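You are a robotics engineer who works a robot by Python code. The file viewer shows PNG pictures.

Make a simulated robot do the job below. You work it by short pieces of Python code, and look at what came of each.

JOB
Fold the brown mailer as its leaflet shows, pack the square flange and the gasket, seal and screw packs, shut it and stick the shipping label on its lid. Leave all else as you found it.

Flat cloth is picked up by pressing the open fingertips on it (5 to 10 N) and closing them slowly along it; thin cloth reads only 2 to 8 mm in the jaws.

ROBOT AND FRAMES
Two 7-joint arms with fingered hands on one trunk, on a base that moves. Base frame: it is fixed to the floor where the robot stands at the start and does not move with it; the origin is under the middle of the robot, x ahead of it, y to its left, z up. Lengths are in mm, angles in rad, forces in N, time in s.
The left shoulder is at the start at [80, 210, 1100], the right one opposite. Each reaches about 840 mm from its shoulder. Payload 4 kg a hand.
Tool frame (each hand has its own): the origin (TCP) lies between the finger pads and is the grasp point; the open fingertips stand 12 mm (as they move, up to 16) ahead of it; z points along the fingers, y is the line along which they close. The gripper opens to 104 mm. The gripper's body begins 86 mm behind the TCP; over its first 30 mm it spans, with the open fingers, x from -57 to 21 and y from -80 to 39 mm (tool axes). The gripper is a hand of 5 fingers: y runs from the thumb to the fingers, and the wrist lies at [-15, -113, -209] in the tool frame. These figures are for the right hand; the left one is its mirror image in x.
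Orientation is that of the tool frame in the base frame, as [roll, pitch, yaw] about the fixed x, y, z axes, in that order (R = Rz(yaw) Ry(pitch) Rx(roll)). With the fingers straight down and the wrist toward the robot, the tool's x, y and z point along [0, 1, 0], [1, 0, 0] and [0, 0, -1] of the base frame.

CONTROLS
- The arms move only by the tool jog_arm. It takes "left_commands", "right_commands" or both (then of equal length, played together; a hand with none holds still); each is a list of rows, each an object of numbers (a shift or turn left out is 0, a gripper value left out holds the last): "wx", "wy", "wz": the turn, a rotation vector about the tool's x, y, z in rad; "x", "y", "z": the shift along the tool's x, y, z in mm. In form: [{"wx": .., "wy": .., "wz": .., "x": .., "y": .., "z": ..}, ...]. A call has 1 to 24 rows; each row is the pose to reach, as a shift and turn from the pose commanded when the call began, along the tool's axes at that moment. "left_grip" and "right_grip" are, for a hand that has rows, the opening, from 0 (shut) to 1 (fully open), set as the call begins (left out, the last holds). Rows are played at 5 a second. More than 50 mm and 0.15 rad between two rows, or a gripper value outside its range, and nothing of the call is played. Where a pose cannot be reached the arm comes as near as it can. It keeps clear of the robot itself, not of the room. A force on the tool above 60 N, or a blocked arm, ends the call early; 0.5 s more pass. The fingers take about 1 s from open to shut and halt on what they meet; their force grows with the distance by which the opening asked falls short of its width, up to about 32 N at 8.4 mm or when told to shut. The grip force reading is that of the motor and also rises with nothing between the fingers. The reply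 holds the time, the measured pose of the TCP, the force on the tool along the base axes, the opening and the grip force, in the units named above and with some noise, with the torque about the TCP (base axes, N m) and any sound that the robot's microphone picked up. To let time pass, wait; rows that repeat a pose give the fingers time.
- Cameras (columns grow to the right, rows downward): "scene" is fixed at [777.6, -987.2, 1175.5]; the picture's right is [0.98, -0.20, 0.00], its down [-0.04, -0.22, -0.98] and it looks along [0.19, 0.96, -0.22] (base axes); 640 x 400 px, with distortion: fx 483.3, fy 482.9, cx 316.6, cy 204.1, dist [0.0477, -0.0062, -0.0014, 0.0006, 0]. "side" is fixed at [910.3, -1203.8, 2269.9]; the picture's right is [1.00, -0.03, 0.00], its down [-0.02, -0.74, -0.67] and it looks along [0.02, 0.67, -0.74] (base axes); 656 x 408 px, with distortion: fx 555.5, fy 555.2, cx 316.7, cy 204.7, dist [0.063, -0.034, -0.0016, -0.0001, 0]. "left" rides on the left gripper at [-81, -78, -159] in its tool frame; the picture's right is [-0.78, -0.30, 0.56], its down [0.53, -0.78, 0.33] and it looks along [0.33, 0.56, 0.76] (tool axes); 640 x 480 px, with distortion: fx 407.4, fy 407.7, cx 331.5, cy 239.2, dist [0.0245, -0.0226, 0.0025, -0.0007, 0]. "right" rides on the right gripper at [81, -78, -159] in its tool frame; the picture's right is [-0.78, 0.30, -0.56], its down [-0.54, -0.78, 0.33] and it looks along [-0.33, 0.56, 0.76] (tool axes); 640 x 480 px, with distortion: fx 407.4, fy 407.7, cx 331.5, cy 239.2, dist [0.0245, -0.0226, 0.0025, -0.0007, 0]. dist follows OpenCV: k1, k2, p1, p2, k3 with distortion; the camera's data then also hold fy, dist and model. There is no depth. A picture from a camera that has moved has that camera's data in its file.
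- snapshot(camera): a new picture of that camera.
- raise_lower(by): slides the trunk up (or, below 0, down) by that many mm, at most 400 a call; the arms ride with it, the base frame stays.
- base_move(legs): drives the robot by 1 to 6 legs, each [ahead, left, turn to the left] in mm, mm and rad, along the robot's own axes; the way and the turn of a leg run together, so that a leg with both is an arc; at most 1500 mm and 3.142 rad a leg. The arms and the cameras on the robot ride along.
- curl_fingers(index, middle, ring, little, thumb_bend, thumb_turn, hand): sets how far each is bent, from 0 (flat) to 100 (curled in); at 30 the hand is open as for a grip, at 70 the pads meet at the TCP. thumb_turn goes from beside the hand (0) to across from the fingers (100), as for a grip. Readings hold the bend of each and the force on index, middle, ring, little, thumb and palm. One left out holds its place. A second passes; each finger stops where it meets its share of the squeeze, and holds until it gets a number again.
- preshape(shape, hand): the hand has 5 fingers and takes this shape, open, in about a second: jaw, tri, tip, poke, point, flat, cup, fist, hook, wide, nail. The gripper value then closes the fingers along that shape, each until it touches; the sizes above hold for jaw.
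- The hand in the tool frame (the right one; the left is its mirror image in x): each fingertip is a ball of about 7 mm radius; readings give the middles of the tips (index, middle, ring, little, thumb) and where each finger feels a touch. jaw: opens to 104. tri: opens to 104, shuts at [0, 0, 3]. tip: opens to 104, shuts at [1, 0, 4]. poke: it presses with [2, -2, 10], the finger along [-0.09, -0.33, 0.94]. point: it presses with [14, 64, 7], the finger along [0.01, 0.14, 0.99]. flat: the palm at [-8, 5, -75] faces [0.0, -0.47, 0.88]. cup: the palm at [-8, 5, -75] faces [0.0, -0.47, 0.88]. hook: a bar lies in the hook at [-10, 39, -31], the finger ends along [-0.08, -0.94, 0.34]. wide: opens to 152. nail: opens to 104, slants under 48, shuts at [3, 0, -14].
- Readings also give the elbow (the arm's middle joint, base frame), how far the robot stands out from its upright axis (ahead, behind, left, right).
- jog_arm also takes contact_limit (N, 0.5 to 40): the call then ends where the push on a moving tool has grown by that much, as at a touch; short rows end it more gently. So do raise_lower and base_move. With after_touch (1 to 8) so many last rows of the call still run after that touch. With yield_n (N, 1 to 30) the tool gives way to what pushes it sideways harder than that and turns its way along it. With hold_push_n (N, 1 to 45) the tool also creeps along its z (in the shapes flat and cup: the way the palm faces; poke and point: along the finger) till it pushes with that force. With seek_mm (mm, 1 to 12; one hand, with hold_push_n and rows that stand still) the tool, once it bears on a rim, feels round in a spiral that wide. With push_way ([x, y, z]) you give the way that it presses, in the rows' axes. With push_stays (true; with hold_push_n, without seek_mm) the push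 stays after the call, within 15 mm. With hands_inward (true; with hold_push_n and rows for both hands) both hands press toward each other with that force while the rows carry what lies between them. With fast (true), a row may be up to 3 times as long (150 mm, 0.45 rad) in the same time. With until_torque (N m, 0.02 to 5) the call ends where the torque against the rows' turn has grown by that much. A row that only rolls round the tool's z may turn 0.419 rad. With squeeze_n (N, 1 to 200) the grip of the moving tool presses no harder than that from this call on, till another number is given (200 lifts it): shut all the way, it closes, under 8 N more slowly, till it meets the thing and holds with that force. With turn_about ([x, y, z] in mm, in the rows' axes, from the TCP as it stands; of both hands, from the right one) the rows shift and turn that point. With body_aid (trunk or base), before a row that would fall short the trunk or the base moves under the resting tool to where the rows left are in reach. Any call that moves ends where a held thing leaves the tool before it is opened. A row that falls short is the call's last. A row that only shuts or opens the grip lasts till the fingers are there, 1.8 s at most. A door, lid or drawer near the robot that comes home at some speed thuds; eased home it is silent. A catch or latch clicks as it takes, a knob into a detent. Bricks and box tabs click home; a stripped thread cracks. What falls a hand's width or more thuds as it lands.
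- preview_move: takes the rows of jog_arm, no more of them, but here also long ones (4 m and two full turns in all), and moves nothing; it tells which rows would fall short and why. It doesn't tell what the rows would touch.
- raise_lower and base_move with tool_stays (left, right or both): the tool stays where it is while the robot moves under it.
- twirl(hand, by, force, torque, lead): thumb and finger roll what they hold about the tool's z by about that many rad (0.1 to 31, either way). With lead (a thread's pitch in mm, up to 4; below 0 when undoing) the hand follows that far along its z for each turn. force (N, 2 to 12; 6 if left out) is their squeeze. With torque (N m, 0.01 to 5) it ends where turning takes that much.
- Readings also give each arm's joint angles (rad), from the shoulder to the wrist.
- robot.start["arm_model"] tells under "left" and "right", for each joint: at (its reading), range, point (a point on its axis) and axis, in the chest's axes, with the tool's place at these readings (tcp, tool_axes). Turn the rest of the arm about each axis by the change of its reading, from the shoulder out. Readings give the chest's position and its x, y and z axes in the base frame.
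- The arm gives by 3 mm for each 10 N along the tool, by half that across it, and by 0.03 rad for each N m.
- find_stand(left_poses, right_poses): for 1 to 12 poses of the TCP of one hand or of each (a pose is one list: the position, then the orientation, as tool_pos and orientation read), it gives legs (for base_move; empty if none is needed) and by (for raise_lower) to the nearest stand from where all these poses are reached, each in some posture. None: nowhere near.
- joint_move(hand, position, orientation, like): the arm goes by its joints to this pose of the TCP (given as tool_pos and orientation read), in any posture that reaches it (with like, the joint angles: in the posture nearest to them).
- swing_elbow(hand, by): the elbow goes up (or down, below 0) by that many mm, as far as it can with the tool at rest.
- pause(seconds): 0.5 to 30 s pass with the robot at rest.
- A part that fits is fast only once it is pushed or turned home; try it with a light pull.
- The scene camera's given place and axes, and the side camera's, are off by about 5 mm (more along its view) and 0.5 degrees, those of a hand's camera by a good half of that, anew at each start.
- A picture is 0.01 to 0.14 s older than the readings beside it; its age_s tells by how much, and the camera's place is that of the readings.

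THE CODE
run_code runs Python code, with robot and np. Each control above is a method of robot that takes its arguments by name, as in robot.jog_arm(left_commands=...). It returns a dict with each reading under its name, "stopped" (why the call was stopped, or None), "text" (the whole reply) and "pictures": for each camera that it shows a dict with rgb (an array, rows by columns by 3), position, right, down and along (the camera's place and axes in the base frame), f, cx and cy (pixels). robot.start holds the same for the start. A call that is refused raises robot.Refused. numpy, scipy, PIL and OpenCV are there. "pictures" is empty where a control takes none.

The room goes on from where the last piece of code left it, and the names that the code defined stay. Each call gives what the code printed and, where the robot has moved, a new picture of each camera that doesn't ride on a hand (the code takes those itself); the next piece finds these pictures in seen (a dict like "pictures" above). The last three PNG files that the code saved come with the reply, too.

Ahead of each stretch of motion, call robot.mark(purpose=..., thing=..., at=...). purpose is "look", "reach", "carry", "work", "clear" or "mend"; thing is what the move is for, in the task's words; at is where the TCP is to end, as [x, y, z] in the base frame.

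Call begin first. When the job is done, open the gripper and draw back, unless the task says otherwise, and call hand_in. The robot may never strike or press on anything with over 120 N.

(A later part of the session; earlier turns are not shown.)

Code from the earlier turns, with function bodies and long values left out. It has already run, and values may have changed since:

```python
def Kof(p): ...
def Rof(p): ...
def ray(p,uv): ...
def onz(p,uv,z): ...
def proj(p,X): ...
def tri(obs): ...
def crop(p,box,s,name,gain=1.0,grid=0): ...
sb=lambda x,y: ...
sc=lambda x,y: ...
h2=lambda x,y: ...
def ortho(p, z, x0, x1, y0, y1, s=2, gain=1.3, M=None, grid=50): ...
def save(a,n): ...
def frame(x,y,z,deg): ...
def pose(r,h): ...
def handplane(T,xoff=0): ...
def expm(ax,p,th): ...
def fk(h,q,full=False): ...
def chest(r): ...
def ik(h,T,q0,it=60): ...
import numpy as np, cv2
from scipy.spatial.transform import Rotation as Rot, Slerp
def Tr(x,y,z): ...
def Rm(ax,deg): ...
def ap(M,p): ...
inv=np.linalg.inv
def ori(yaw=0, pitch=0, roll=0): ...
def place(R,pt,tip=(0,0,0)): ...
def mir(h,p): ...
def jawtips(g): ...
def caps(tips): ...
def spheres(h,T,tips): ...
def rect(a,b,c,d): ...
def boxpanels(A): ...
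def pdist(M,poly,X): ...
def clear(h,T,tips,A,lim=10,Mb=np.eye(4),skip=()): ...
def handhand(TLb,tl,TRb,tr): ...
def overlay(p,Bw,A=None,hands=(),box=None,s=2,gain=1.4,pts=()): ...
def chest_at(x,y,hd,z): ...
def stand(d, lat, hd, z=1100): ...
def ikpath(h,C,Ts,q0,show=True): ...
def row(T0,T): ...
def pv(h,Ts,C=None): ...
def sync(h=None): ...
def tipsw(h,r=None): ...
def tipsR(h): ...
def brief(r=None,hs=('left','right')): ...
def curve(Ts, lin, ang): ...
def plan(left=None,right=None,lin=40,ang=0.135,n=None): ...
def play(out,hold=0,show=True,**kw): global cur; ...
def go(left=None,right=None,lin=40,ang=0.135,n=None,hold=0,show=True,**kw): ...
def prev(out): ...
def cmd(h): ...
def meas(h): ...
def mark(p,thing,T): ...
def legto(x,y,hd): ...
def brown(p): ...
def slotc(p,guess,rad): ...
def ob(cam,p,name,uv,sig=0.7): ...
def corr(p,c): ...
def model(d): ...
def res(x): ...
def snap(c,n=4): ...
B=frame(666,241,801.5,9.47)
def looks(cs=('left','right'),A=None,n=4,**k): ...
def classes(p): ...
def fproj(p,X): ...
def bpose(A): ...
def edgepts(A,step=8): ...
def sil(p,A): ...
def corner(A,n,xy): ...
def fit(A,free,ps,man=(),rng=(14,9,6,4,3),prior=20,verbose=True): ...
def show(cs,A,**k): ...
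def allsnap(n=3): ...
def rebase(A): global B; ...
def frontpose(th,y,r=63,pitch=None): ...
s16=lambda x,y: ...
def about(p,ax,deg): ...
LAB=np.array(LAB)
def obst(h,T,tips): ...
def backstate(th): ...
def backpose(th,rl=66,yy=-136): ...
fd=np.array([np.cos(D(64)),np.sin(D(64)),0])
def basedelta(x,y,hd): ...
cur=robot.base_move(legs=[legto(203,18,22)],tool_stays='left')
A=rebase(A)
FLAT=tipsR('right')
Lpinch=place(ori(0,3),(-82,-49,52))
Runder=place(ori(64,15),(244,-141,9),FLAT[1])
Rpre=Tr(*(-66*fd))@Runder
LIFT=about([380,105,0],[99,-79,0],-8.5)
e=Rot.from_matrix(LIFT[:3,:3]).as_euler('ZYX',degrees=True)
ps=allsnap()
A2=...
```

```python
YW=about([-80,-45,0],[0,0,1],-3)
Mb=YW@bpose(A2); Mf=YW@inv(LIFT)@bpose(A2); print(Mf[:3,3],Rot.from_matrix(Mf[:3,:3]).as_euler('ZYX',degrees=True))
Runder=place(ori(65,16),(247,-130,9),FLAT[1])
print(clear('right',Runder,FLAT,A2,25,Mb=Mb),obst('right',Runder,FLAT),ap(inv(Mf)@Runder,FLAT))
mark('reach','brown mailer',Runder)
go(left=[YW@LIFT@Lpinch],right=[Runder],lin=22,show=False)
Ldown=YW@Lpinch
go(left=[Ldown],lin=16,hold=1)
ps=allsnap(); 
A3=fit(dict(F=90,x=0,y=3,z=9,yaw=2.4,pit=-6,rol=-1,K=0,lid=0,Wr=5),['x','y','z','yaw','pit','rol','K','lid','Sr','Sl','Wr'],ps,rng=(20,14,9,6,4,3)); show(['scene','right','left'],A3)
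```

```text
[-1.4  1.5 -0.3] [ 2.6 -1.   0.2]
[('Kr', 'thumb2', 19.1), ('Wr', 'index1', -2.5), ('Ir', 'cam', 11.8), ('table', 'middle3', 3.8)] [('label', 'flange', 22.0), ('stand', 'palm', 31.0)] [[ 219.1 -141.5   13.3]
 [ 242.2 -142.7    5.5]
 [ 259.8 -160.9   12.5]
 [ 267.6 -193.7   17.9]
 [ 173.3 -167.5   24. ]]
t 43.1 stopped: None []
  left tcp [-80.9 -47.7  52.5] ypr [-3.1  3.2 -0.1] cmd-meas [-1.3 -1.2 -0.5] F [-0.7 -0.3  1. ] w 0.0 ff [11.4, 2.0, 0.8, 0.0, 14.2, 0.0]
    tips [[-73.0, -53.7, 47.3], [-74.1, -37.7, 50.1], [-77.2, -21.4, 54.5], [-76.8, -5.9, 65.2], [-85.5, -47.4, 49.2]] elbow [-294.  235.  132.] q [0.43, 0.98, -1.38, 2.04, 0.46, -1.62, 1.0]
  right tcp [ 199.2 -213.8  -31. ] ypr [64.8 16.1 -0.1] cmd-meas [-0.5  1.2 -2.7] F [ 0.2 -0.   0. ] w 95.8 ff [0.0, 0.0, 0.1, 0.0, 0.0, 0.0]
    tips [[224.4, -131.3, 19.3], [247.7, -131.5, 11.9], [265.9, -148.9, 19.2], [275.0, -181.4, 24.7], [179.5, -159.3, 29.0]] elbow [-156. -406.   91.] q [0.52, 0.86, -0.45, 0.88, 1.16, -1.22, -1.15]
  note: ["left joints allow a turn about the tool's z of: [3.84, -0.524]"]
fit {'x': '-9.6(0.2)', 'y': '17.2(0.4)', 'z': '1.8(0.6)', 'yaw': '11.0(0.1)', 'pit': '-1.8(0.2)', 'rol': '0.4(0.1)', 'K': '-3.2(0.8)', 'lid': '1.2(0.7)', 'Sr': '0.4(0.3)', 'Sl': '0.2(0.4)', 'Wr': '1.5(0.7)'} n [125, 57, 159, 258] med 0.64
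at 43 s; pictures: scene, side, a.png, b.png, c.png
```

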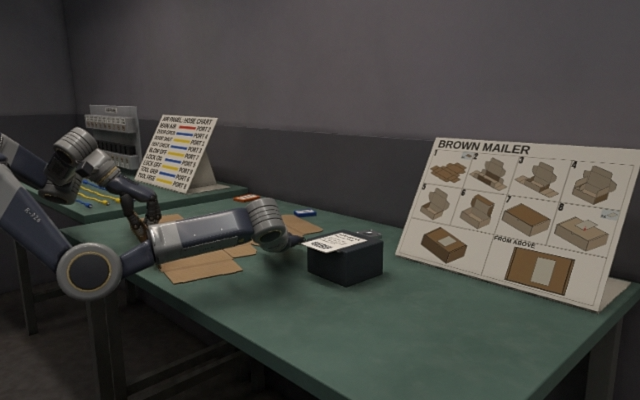

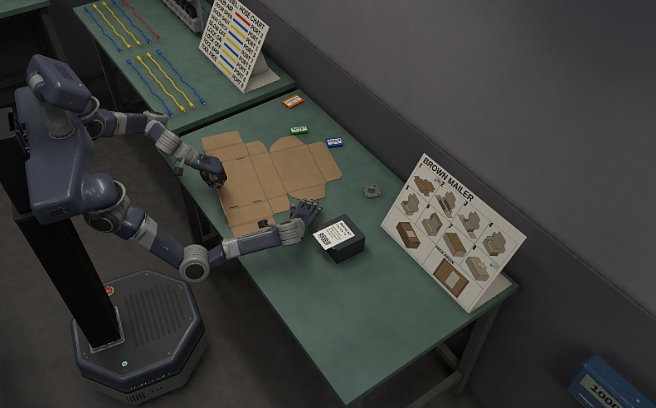

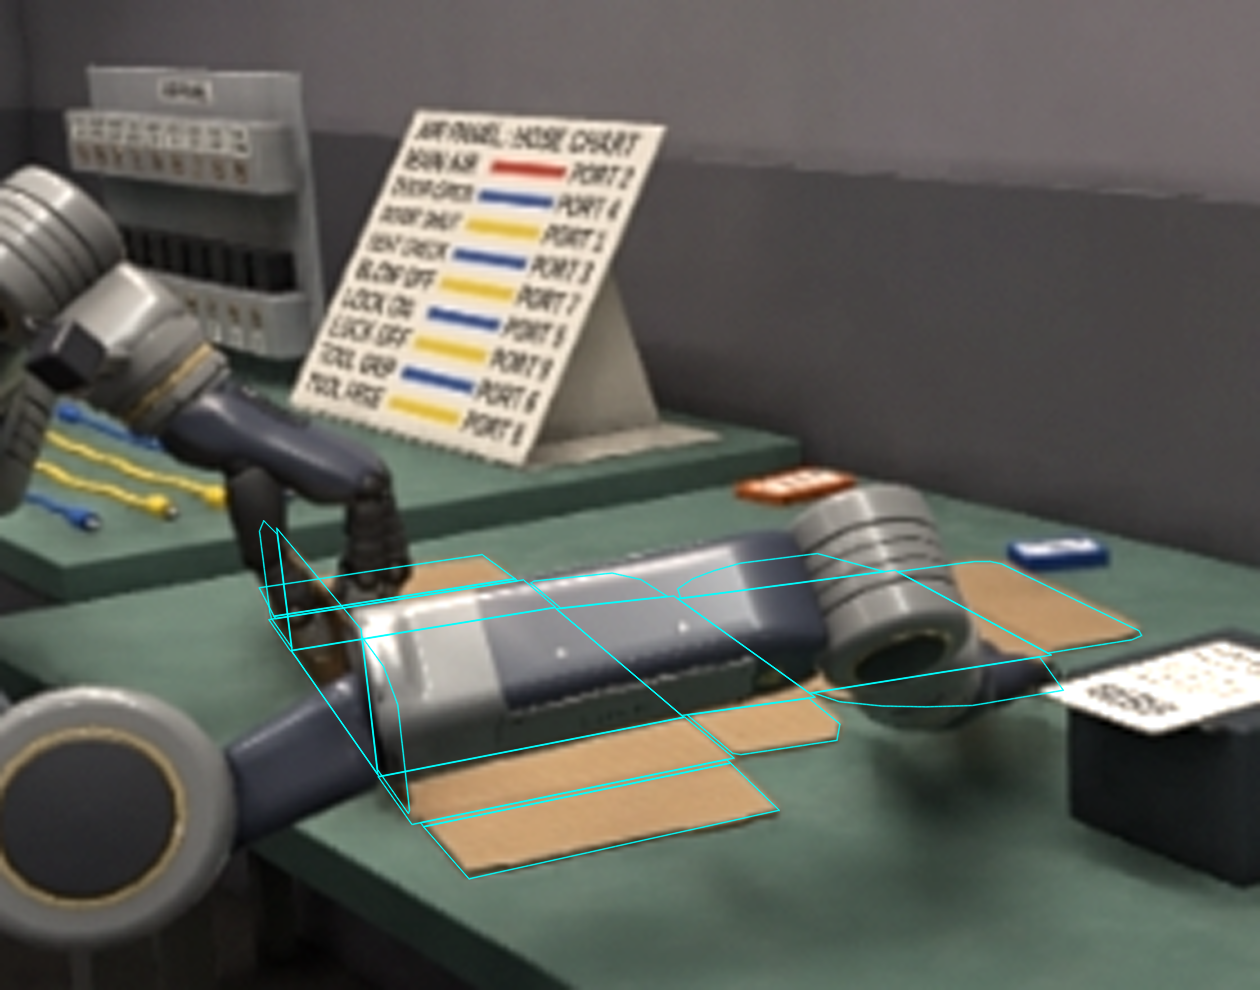

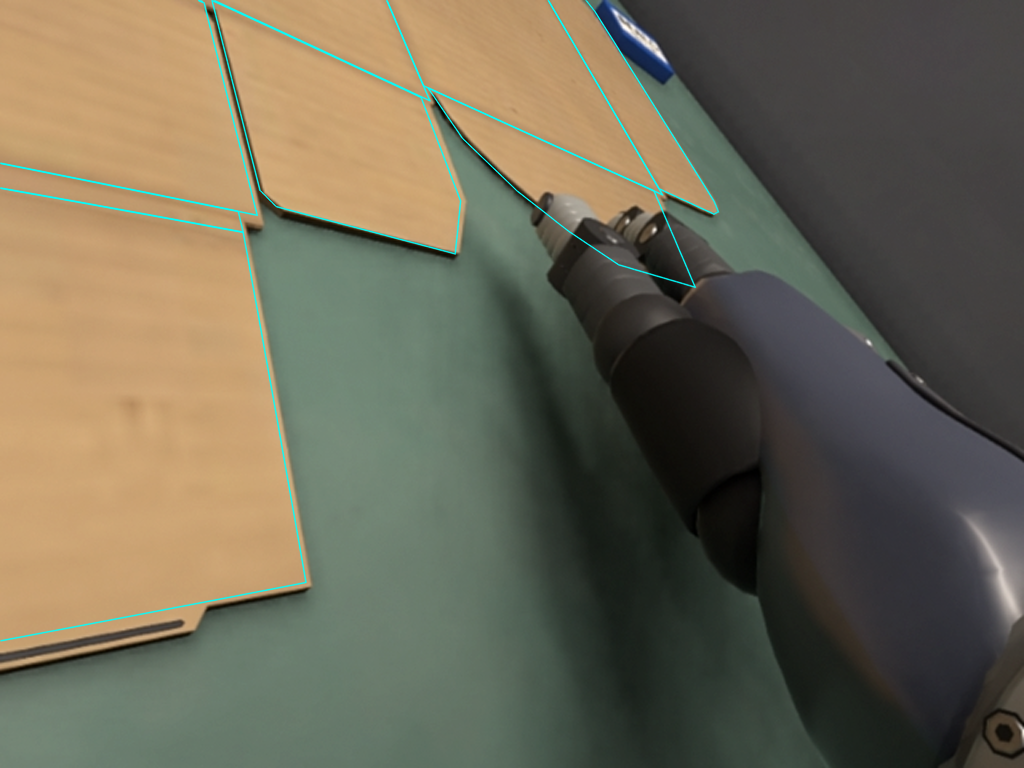

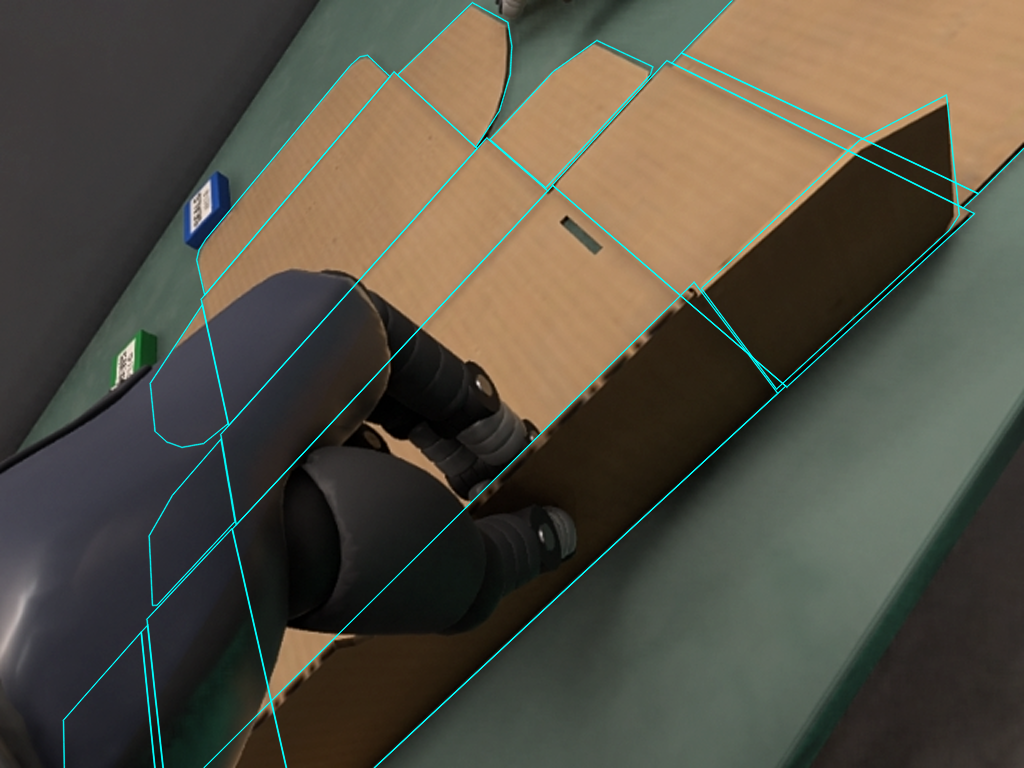

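```python
A=rebase(A3); A=dict(F=88,z=0.5); print(B[:3,3],np.rad2deg(np.arctan2(B[1,0],B[0,0])))
Lc=cmd('left'); print(Lc[:3,3])
Lp=about(Lc[:3,3],[0,0,1],7)@Lc
LIFT=Tr(-10,0,0)@about([380,105,0],[99,-79,0],-12)
print(clear('right',meas('right'),FLAT,A,30),[clear('right',Tr(-8,-14,0)@meas('right'),FLAT,A,15,Mb=Tr(-10*k/12,0,0)@about([380,105,0],[99,-79,0],-k)) for k in (0,3,6,9,12)])
Runder=Tr(-10,0,0)@place(ori(66,30),(236,-112,38),FLAT[1])
print(clear('right',Runder,FLAT,A,25,Mb=LIFT),obst('right',Runder,FLAT),ap(Runder,FLAT))
print(ap(LIFT,[[222,-184,0],[222,-115,0],[150,-198,0]]))
```

```text
[658.4 256.6 801.5] 18.130381904629477
[-83.9 -51.   52. ]
[('Kr', 'thumb3', 26.0), ('Wr', 'middle3', 9.0), ('table', 'middle3', 6.7)] [[('table', 'middle3', 6.7)], [('table', 'middle3', 6.7)], [('table', 'middle3', 6.7)], [('table', 'middle3', 6.7)], [('table', 'middle3', 6.7)]]
[('Kr', 'thumb3', 21.4), ('lid', 'index3', 6.3), ('Wr', 'ring1', -5.2), ('Ir', 'cam', 9.7)] [('label', 'wrist', -1.0), ('stand', 'wrist', 24.0)] [[ 202.2 -113.7   42.8]
 [ 226.  -112.    38. ]
 [ 244.  -130.4   43.1]
 [ 253.5 -163.2   42.3]
 [ 157.4 -143.6   41.6]]
[[ 216.4 -178.5   67.5]
 [ 215.7 -110.4   56.2]
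 [ 145.2 -191.5   79.1]]
at 43 s; pictures: none, as the robot has not moved
```

```python
Runder=Tr(-10,0,0)@place(ori(56,28),(240,-118,28),FLAT[1])
print(clear('right',Runder,FLAT,A,25,Mb=LIFT),obst('right',Runder,FLAT),ap(Runder,FLAT))
mark('mend','brown mailer',LIFT@Lp)
go(left=[LIFT@Lp],lin=16,hold=1)
ps=allsnap(); e=Rot.from_matrix(LIFT[:3,:3]).as_euler('ZYX',degrees=True)
A2=fit(dict(F=87,x=LIFT[0,3],y=LIFT[1,3],z=LIFT[2,3],yaw=e[0],pit=e[1],rol=e[2]),['x','y','z','yaw','pit','rol','K','lid','Sr','Sl','Wr'],ps,rng=(20,14,9,6,4,3)); show(['side','right','left'],A2)
print(LIFT[:3,3],e); print(clear('right',Runder,FLAT,A2,25,Mb=bpose(A2)))
```

```text
[('Kr', 'palm', 16.7), ('lid', 'index3', 15.2), ('Wr', 'ring1', 4.2), ('Ir', 'cam', 8.3), ('table', 'middle3', 22.8)] [('label', 'wrist', 39.0), ('stand', 'flange', 59.0)] [[ 206.3 -115.4   33.2]
 [ 230.  -118.    28. ]
 [ 244.6 -139.1   33.4]
 [ 248.3 -173.1   33.5]
 [ 157.1 -137.    33.6]]
t 44.7 stopped: None []
  left tcp [-83.2 -35.2 136.7] ypr [ -7.   -3.  -10.1] cmd-meas [ 1.7 -0.4 -0.3] F [-0.5 -1.   0. ] w 0.0 ff [9.4, 3.0, 2.6, 0.0, 15.0, 0.0]
    tips [[-77.0, -41.4, 133.5], [-75.5, -27.7, 131.3], [-77.1, -8.9, 132.0], [-75.1, 7.6, 141.7], [-88.4, -34.9, 133.4]] elbow [-214.  263.  159.] q [0.38, 1.12, -1.03, 2.02, 0.8, -1.81, 1.06]
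  right tcp [ 161.  -266.3  -31.1] ypr [53.9 16.1 -0.1] cmd-meas [-0.2  1.2 -2.6] F [-0.4  0.3 -0.8] w 95.8 ff [0.0, 0.1, 0.0, 0.0, 0.0, 0.0]
    tips [[201.4, -190.2, 19.2], [224.2, -194.8, 11.8], [238.8, -215.3, 19.1], [241.6, -249.0, 24.6], [152.0, -209.1, 28.9]] elbow [-225. -388.   91.] q [0.52, 0.86, -0.45, 0.88, 1.16, -1.22, -1.15]
  note: ["left joints allow a turn about the tool's z of: [3.665, -2.094]"]
fit {'x': '-7.3(0.2)', 'y': '5.2(0.5)', 'z': '65.1(0.4)', 'yaw': '1.3(0.1)', 'pit': '6.2(0.3)', 'rol': '-8.2(0.1)', 'K': '-5.3(0.6)', 'lid': '4.9(0.6)', 'Sr': '0.6(0.4)', 'Sl': '-0.4(0.3)', 'Wr': '2.2(0.8)'} n [135, 53, 130, 240] med 0.59
[-5.7  5.5 66.3] [-0.6  7.5 -9.4]
[('Kr', 'palm', 10.8), ('lid', 'index3', 11.8), ('Wr', 'ring1', 0.6), ('Ir', 'cam', 4.4), ('table', 'middle3', 22.8)]
at 45 s; pictures: scene, side, a.png, b.png, c.png
```

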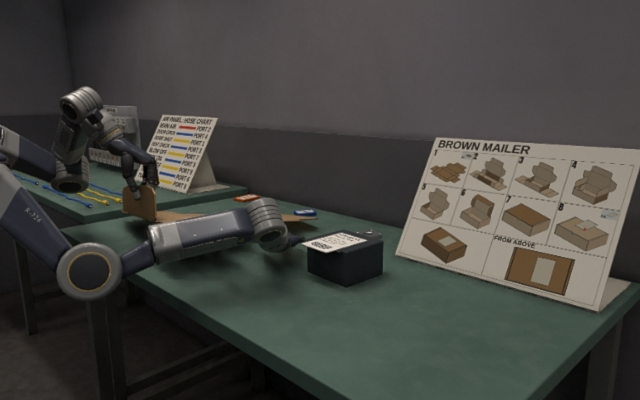

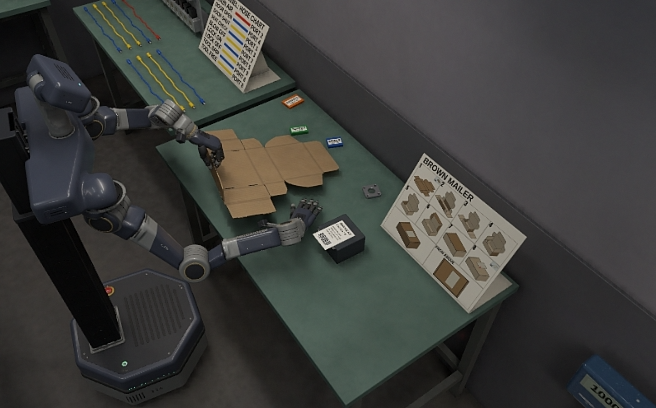

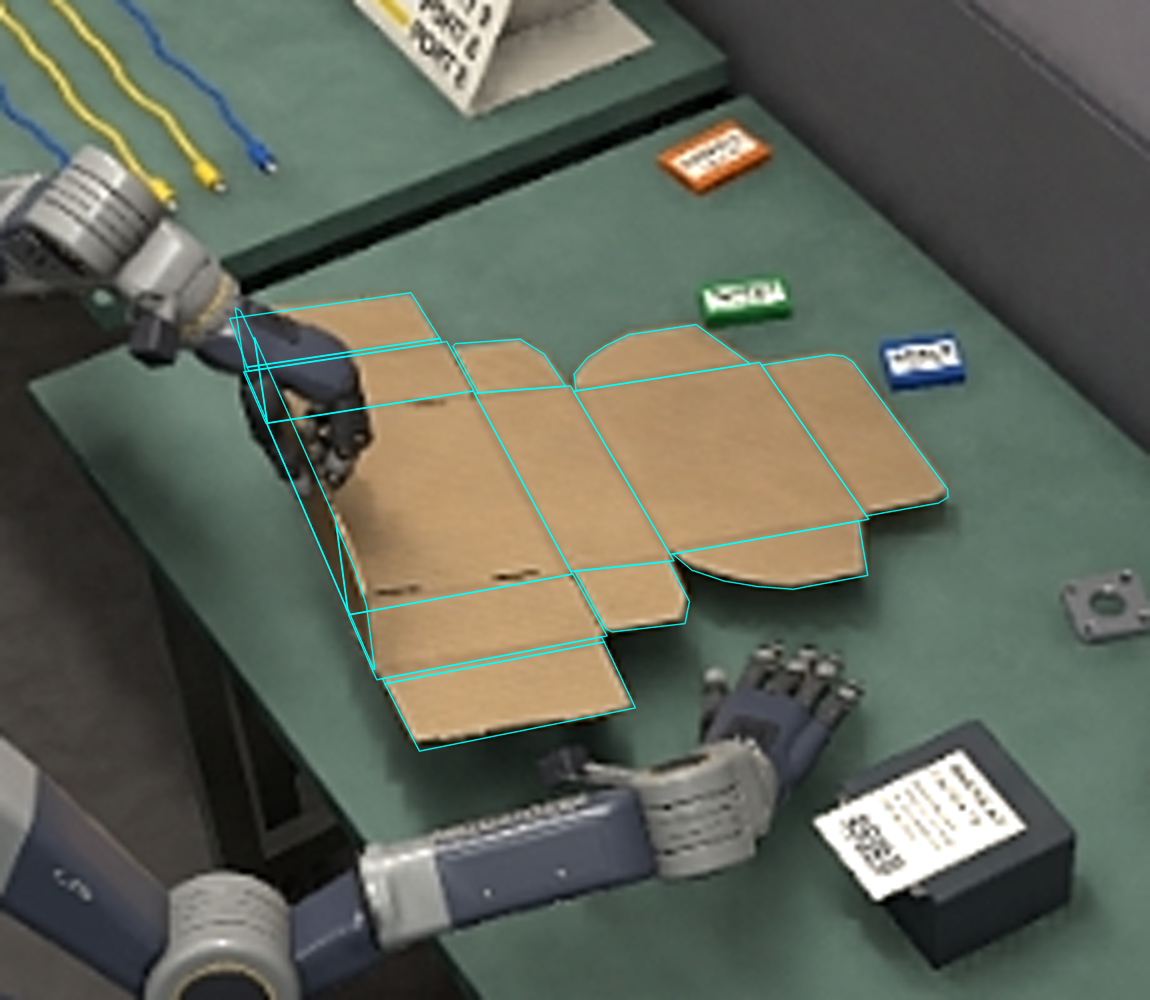

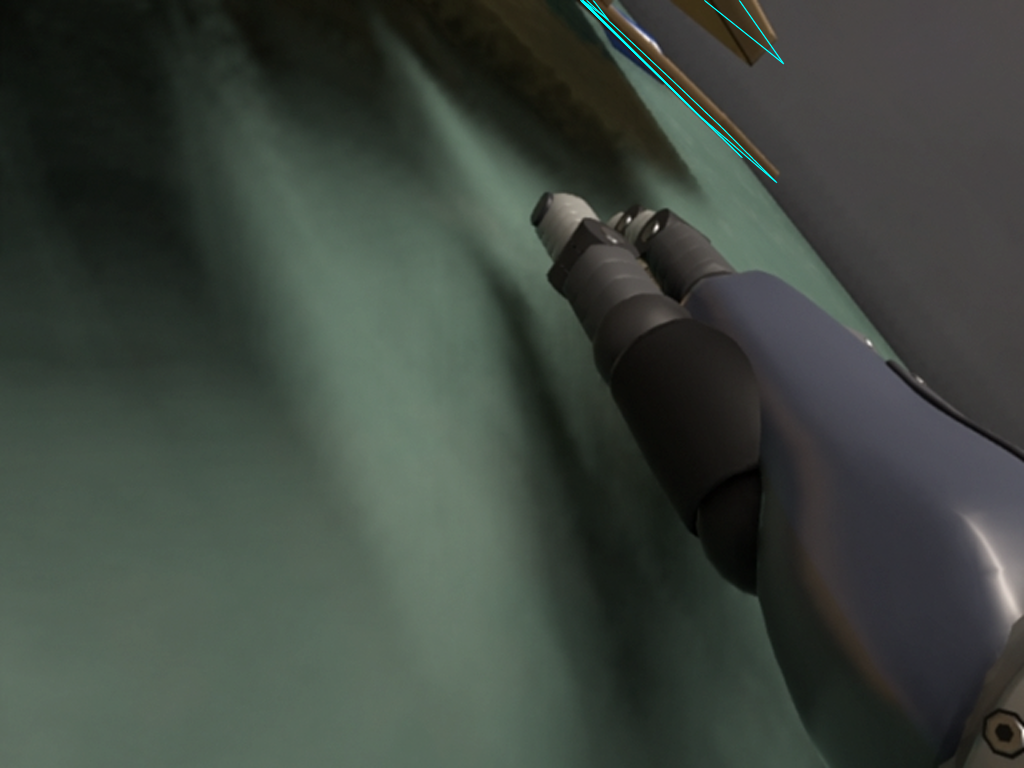

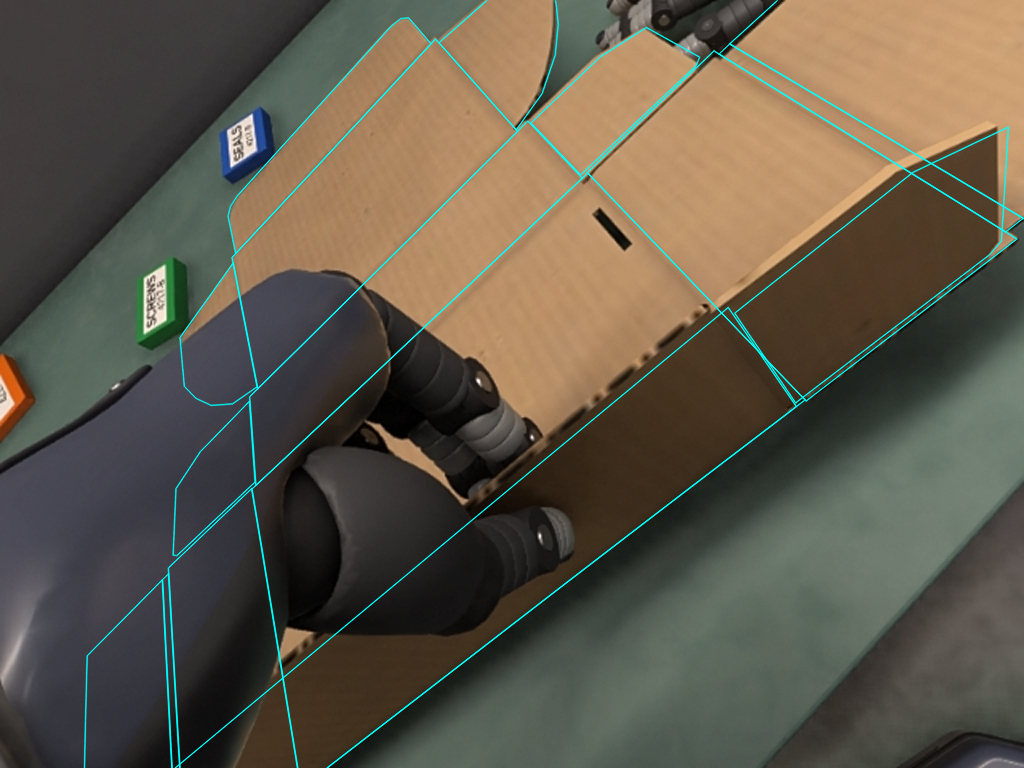

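```python
Mb=bpose(A2); best=[]
print(ap(inv(B),LAB))
for yaw in (58,62,66,70):
  for pit in (20,24,28):
    for x in (235,250,265):
      for y in (-112,-122):
        for z in (20,28):
            T=place(ori(yaw,pit),(x,y,z),FLAT[1]); c=clear('right',T,FLAT,A2,99,Mb=Mb); d={k[0]:k[2] for k in c}; o=min(k[2] for k in obst('right',T,FLAT))
            cam=ap(T,[84,-83,-166]); dc=np.hypot(max(0,cam[0]-75),max(0,-280-cam[1]))-22
            best.append((min(o-5,dc,d['Kr'],d['Wr']+8),yaw,pit,x,y,z,o,round(dc),d['Kr'],d['Wr']))
best.sort(reverse=True)
for b in best[:10]: print(b)
```

```text
[[ 161.1 -386.7   74.6]
 [ 273.1 -364.7   78. ]
 [ 288.2 -440.2   77.9]
 [ 177.8 -460.2   74.2]]
(np.float64(1.3281118538805572), 70, 20, 235, -122, 28, 10.0, 1, 22.3, -6.1)
(1.0, 70, 20, 250, -122, 28, 6.0, 3, 34.0, -7.0)
(-1.0, 70, 20, 265, -122, 28, 4.0, 12, 47.0, -8.4)
(-2.5999999999999996, 70, 20, 265, -112, 28, 9.0, 6, 44.7, -10.6)
(-3.0, 70, 20, 235, -122, 20, 2.0, 1, 28.4, -0.2)
(-4.0, 70, 20, 265, -112, 20, 1.0, 6, 48.0, -5.7)
(np.float64(-4.799164604795312), 66, 20, 265, -122, 28, 9.0, -5, 42.1, -8.3)
(np.float64(-4.799164604795312), 66, 20, 265, -122, 20, 2.0, -5, 45.6, -2.4)
(-5.0, 70, 20, 250, -122, 20, 0.0, 3, 38.3, -1.6)
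(np.float64(-5.253205822425443), 70, 20, 250, -112, 28, 11.0, -5, 31.3, -10.2)
at 45 s; pictures: none, as the robot has not moved
```

```python
DL=Tr(-30,8,0)@about([370,105,0],[99,-79,0],-3.5); Mb=DL@bpose(A2); best=[]
for yaw in (66,70,74,78):
  for pit in (22,26,30):
    for x in (200,215,230):
      for y in (-104,-114):
        for z in (34,42,50):
            T=place(ori(yaw,pit),(x,y,z),FLAT[1]); c=clear('right',T,FLAT,A2,99,Mb=Mb); d={k[0]:k[2] for k in c}; o=min(k[2] for k in obst('right',T,FLAT))
            cam=ap(T,[84,-83,-166]); dc=np.hypot(max(0,cam[0]-47),max(0,-272-cam[1]))-22
            best.append((round(min(o-5,dc,d['Kr'],d['Wr']+8)),yaw,pit,x,y,z,o,round(dc),d['Kr'],d['Wr']))
best.sort(reverse=True)
for b in best[:8]: print(b)
Ld=Tr(-40,8,0)@Lp
prev(plan(left=[DL@cmd('left'),Ld,Tr(-40,8,0)@place(ori(0,-4),(-68,-45,11))]))
```

```text
(9, 74, 22, 200, -114, 42, 20.0, 15, 28.1, 0.7)
(8, 78, 22, 200, -114, 42, 14.0, 27, 30.2, -0.1)
(8, 74, 22, 200, -114, 34, 13.0, 15, 35.3, 7.2)
(8, 70, 26, 200, -114, 42, 16.0, 8, 29.9, 5.2)
(7, 74, 22, 215, -114, 42, 15.0, 18, 36.7, -0.6)
(6, 78, 22, 215, -114, 42, 11.0, 33, 39.3, -1.3)
(6, 70, 26, 200, -114, 50, 22.0, 8, 22.6, -1.8)
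(6, 70, 26, 200, -114, 34, 11.0, 8, 37.3, 11.9)
preview (6 rows): ['every row is in reach']
at 45 s; pictures: scene, side
```

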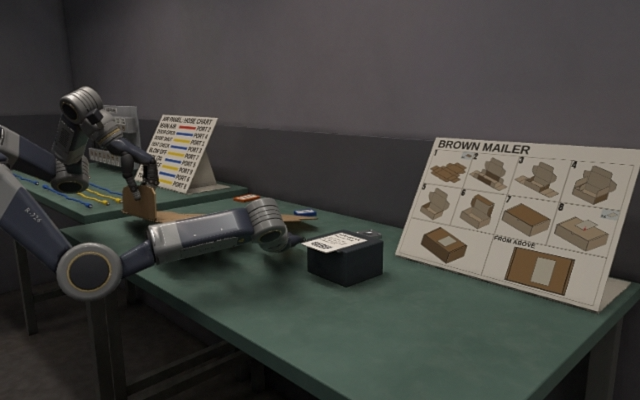

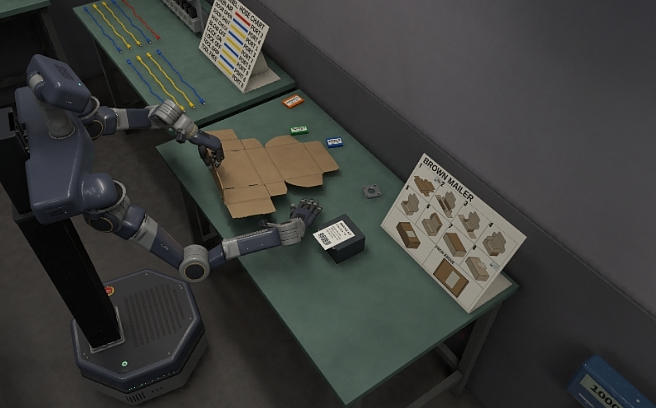

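```python
Runder=place(ori(74,22),(200,-108,34),FLAT[1]); Rup=place(ori(75,29),(196,-100,73),FLAT[1])
out=plan(left=[DL@cmd('left'),DL@cmd('left')],right=[place(ori(66,19),(198,-175,22),FLAT[1]),Runder],lin=20)
f,_=curve([cmd('left'),DL@cmd('left')],20,.1); n=len(out['left']); out['left']=[f(min(1,(i+1)/(n*0.6))) for i in range(n)]
for a,b in zip(out['left'],out['right']): print(clear('right',b,FLAT,A2,12,Mb=a@inv(cmd('left'))@bpose(A2)),obst('right',b,FLAT))
print(obst('right',Rup,FLAT))
```

```text
[] [('label', 'flange', 18.0), ('stand', 'palm', 32.0)]
[] [('label', 'flange', 12.0), ('stand', 'palm', 32.0)]
[] [('label', 'flange', 14.0), ('stand', 'flange', 29.0)]
[] [('label', 'flange', 19.0), ('stand', 'flange', 26.0)]
[('Wr', 'ring1', 5.3)] [('label', 'wrist', 14.0), ('stand', 'flange', 27.0)]
[('label', 'wrist', 18.0), ('stand', 'flange', 34.0)]
at 45 s; pictures: none, as the robot has not moved
```

```python
mark('reach','brown mailer',Runder)
play(out,show=False)
mark('work','brown mailer',Rup)
Lmid=cmd('left'); Ld=Tr(-38,8,0)@about([-80,0,0],[0,1,0],-8)@Lp; Ld[2,3]=51
f,_=curve([Lmid,Ld],20,.1); g,_=curve([cmd('right'),Rup],20,.1)
play({'left':[f(u) for u in (0,0,.1,.25,.45,.65,.85,1)],'right':[g(u) for u in (.3,.6,.85,1,1,1,1,1)]},hold=1)
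ps=allsnap()
A3=fit(dict(F=90,x=-40,y=10,z=25,yaw=2,pit=-16,rol=-1,Wr=5),['x','y','z','yaw','pit','rol','K','lid','Sr','Sl','Wr'],ps,rng=(25,18,14,9,6,4,3)); show(['side','scene','left'],A3)
```

```text
t 49.0 stopped: None []
  left tcp [-129.6  -41.5   50.2] ypr [-7.1 11.1  0.7] cmd-meas [ 0.5 -1.6  0.8] F [-0.4  0.7  1. ] w 0.0 ff [12.2, 1.8, 1.4, 0.0, 15.2, 0.1]
    tips [[-121.2, -48.1, 48.4], [-122.1, -31.7, 48.5], [-124.9, -15.4, 51.6], [-124.4, -0.0, 63.7], [-135.0, -40.8, 45.7]] elbow [-216.  272.  167.] q [0.41, 1.11, -1.68, 2.24, 0.28, -1.75, 1.44]
  right tcp [ 166.1 -179.3    9.4] ypr [75.2 29.1 -0.2] cmd-meas [-0.2  1.3  0.6] F [-0.1  0.4 -1.1] w 95.8 ff [0.8, 0.0, 0.1, 0.1, 0.0, 0.0]
    tips [[173.1, -106.9, 79.0], [195.9, -101.3, 72.6], [216.6, -116.6, 77.9], [231.2, -147.5, 77.5], [133.2, -143.2, 77.0]] elbow [-175. -356.  132.] q [0.32, 1.04, -0.33, 0.51, 1.44, -1.4, -1.54]
  note: ["left joints allow a turn about the tool's z of: [4.538, -0.349]", "right joints allow a turn about the tool's z of: [3.316, -0.175]"]
fit {'x': '-38.3(0.5)', 'y': '7.9(0.9)', 'z': '26.9(1.1)', 'yaw': '4.3(0.1)', 'pit': '-22.6(0.5)', 'rol': '-0.5(0.1)', 'K': '-4.1(1.1)', 'lid': '3.0(1.1)', 'Sr': '-0.3(0.5)', 'Sl': '2.8(0.5)', 'Wr': '1.8(1.5)'} n [7, 16, 64, 196] med 0.64
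at 49 s; pictures: scene, side, a.png, b.png, c.png
```

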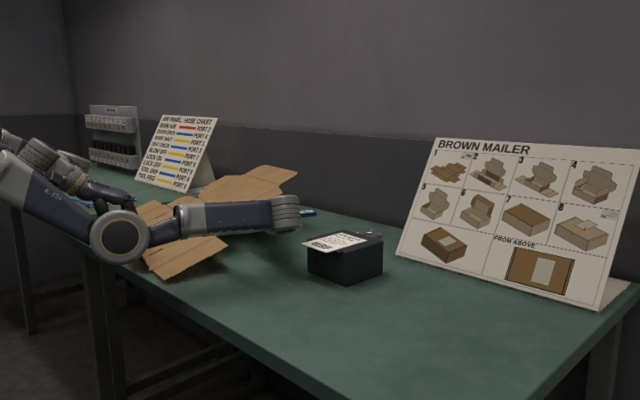

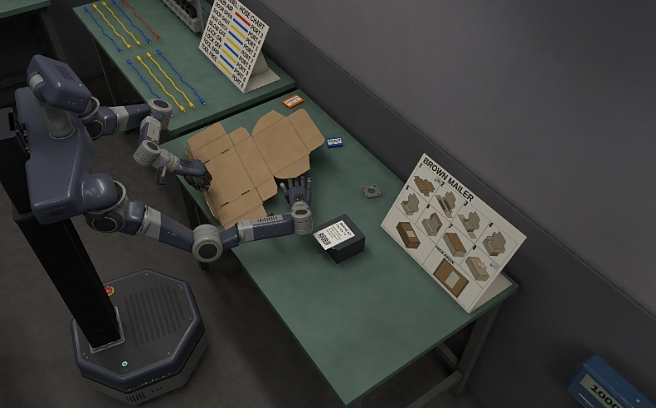

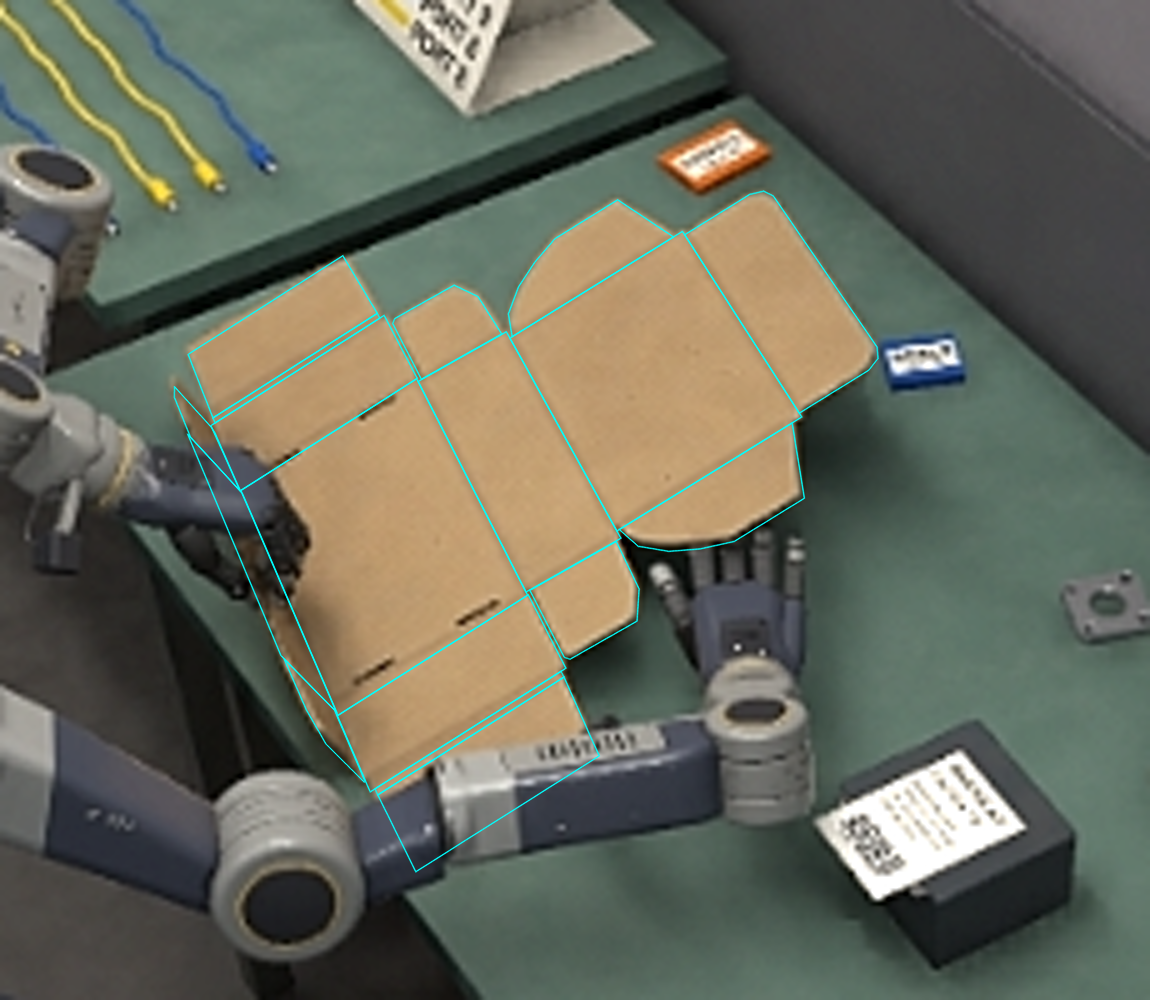

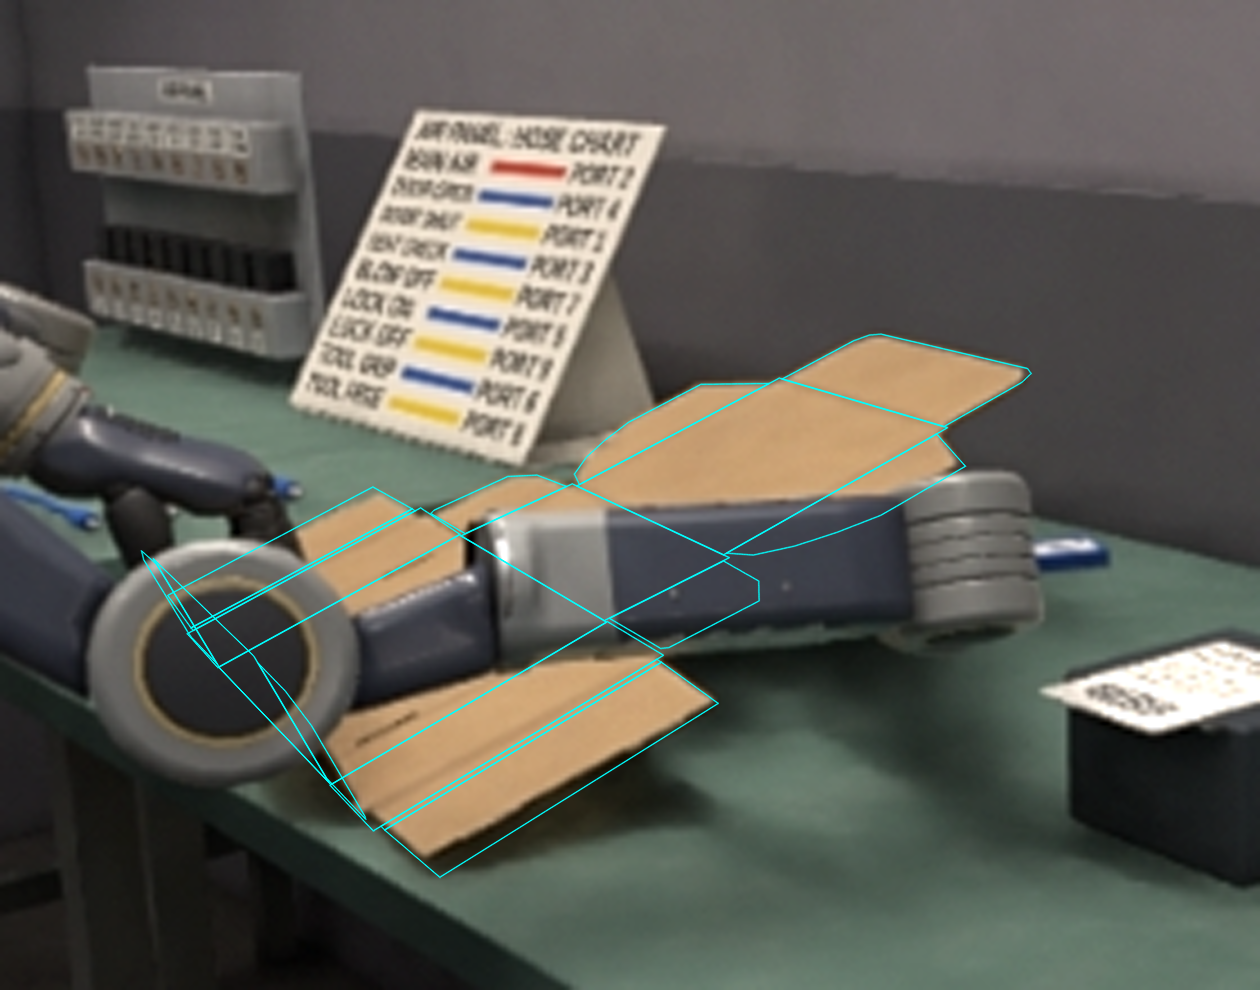

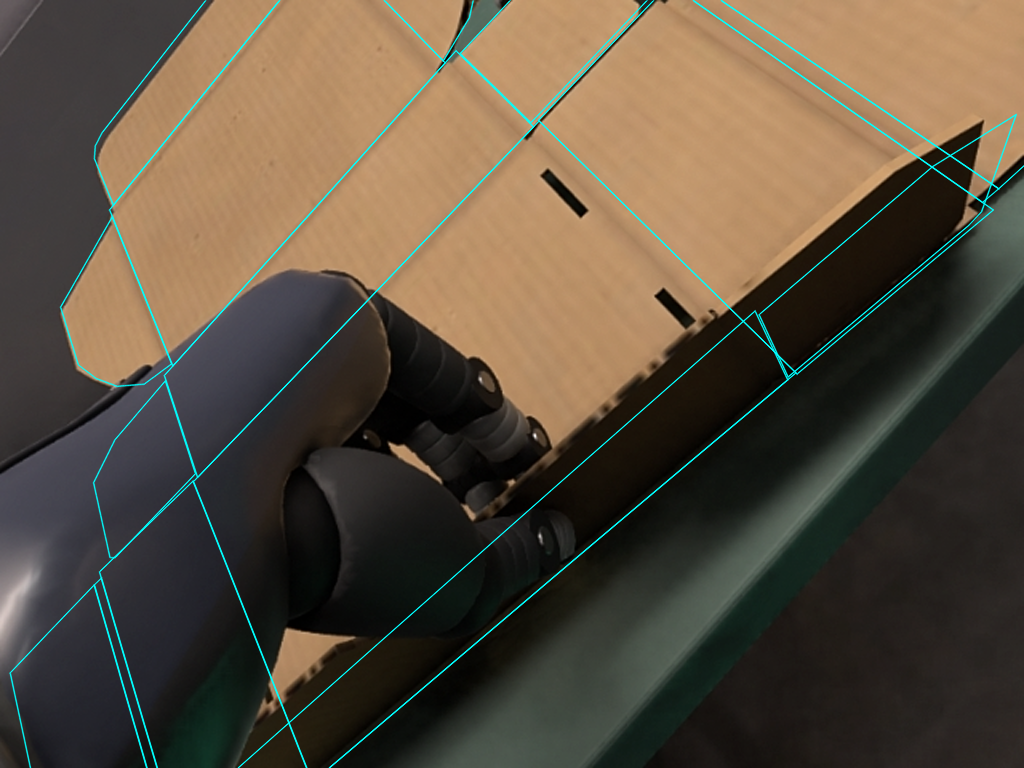

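```python
fc=corner(A3,'base',(-79.5,0)); print(fc)
Bf=Tr(fc[0],fc[1],0)@Rm('z',4.3)@Tr(79.5,0,0); B=B@Bf; print(B[:3,3])
L0=cmd('left'); print(L0[:3,3],ap(meas('right'),FLAT))
L1=place(ori(-1,11),(-62,-46,35)); f,_=curve([L0,L1],20,.1)
mark('work','brown mailer',place(ori(0,-4),(-64,-46,10)))
go(left=[f(0.4)],n=3,left_grip=0.45,show=False); print(cur['left_grip_width'],cur['left_finger forces'],cur['time_s'])
go(left=[L1],n=3,left_grip=1.0)
ps=allsnap(); show(['side','scene','left'],dict(F=90,x=-5.8,z=30,pit=-22))
```

```text
[-111.1    2.5   -4.6]
[625.5 254.7 801.5]
[-100.8  -44.    51. ] [[ 195.3 -130.    77.5]
 [ 218.9 -126.5   72.6]
 [ 238.3 -143.3   77.9]
 [ 250.6 -175.2   77.5]
 [ 153.2 -163.5   77. ]]
36.5 [0.1, 0.0, 0.0, 0.0, 0.0, 0.0] 50.1
t 51.5 stopped: None []
  left tcp [-61.5 -45.   35.2] ypr [-1.  11.3 -0.1] cmd-meas [-0.5 -1.  -0.2] F [-0.6  0.7  0.4] w 97.8 ff [0.0, 0.3, 0.0, 0.0, 0.4, 0.1]
    tips [[-4.8, -51.6, 43.7], [-2.3, -34.2, 43.2], [-2.8, -17.7, 47.7], [-9.3, -3.3, 63.5], [-120.1, -43.9, 22.6]] elbow [-158.  263.  160.] q [0.35, 1.08, -1.64, 2.07, 0.24, -1.77, 1.52]
  right tcp [ 183.4 -202.1    9.3] ypr [70.7 29.  -0.1] cmd-meas [-0.2  1.3  0.7] F [ 0.1 -0.2  0.2] w 0.1 ff [0.8, 0.1, 0.0, 0.1, 0.0, 0.1]
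    tips [[197.1, -130.8, 75.2], [219.2, -126.5, 72.3], [238.6, -143.3, 77.6], [250.8, -175.2, 77.3], [153.4, -163.4, 76.8]] elbow [-168. -352.  134.] q [0.32, 1.04, -0.33, 0.51, 1.44, -1.4, -1.54]
  note: ["left joints allow a turn about the tool's z of: [4.538, -0.349]"]
at 52 s; pictures: scene, side, a.png, b.png, c.png
```

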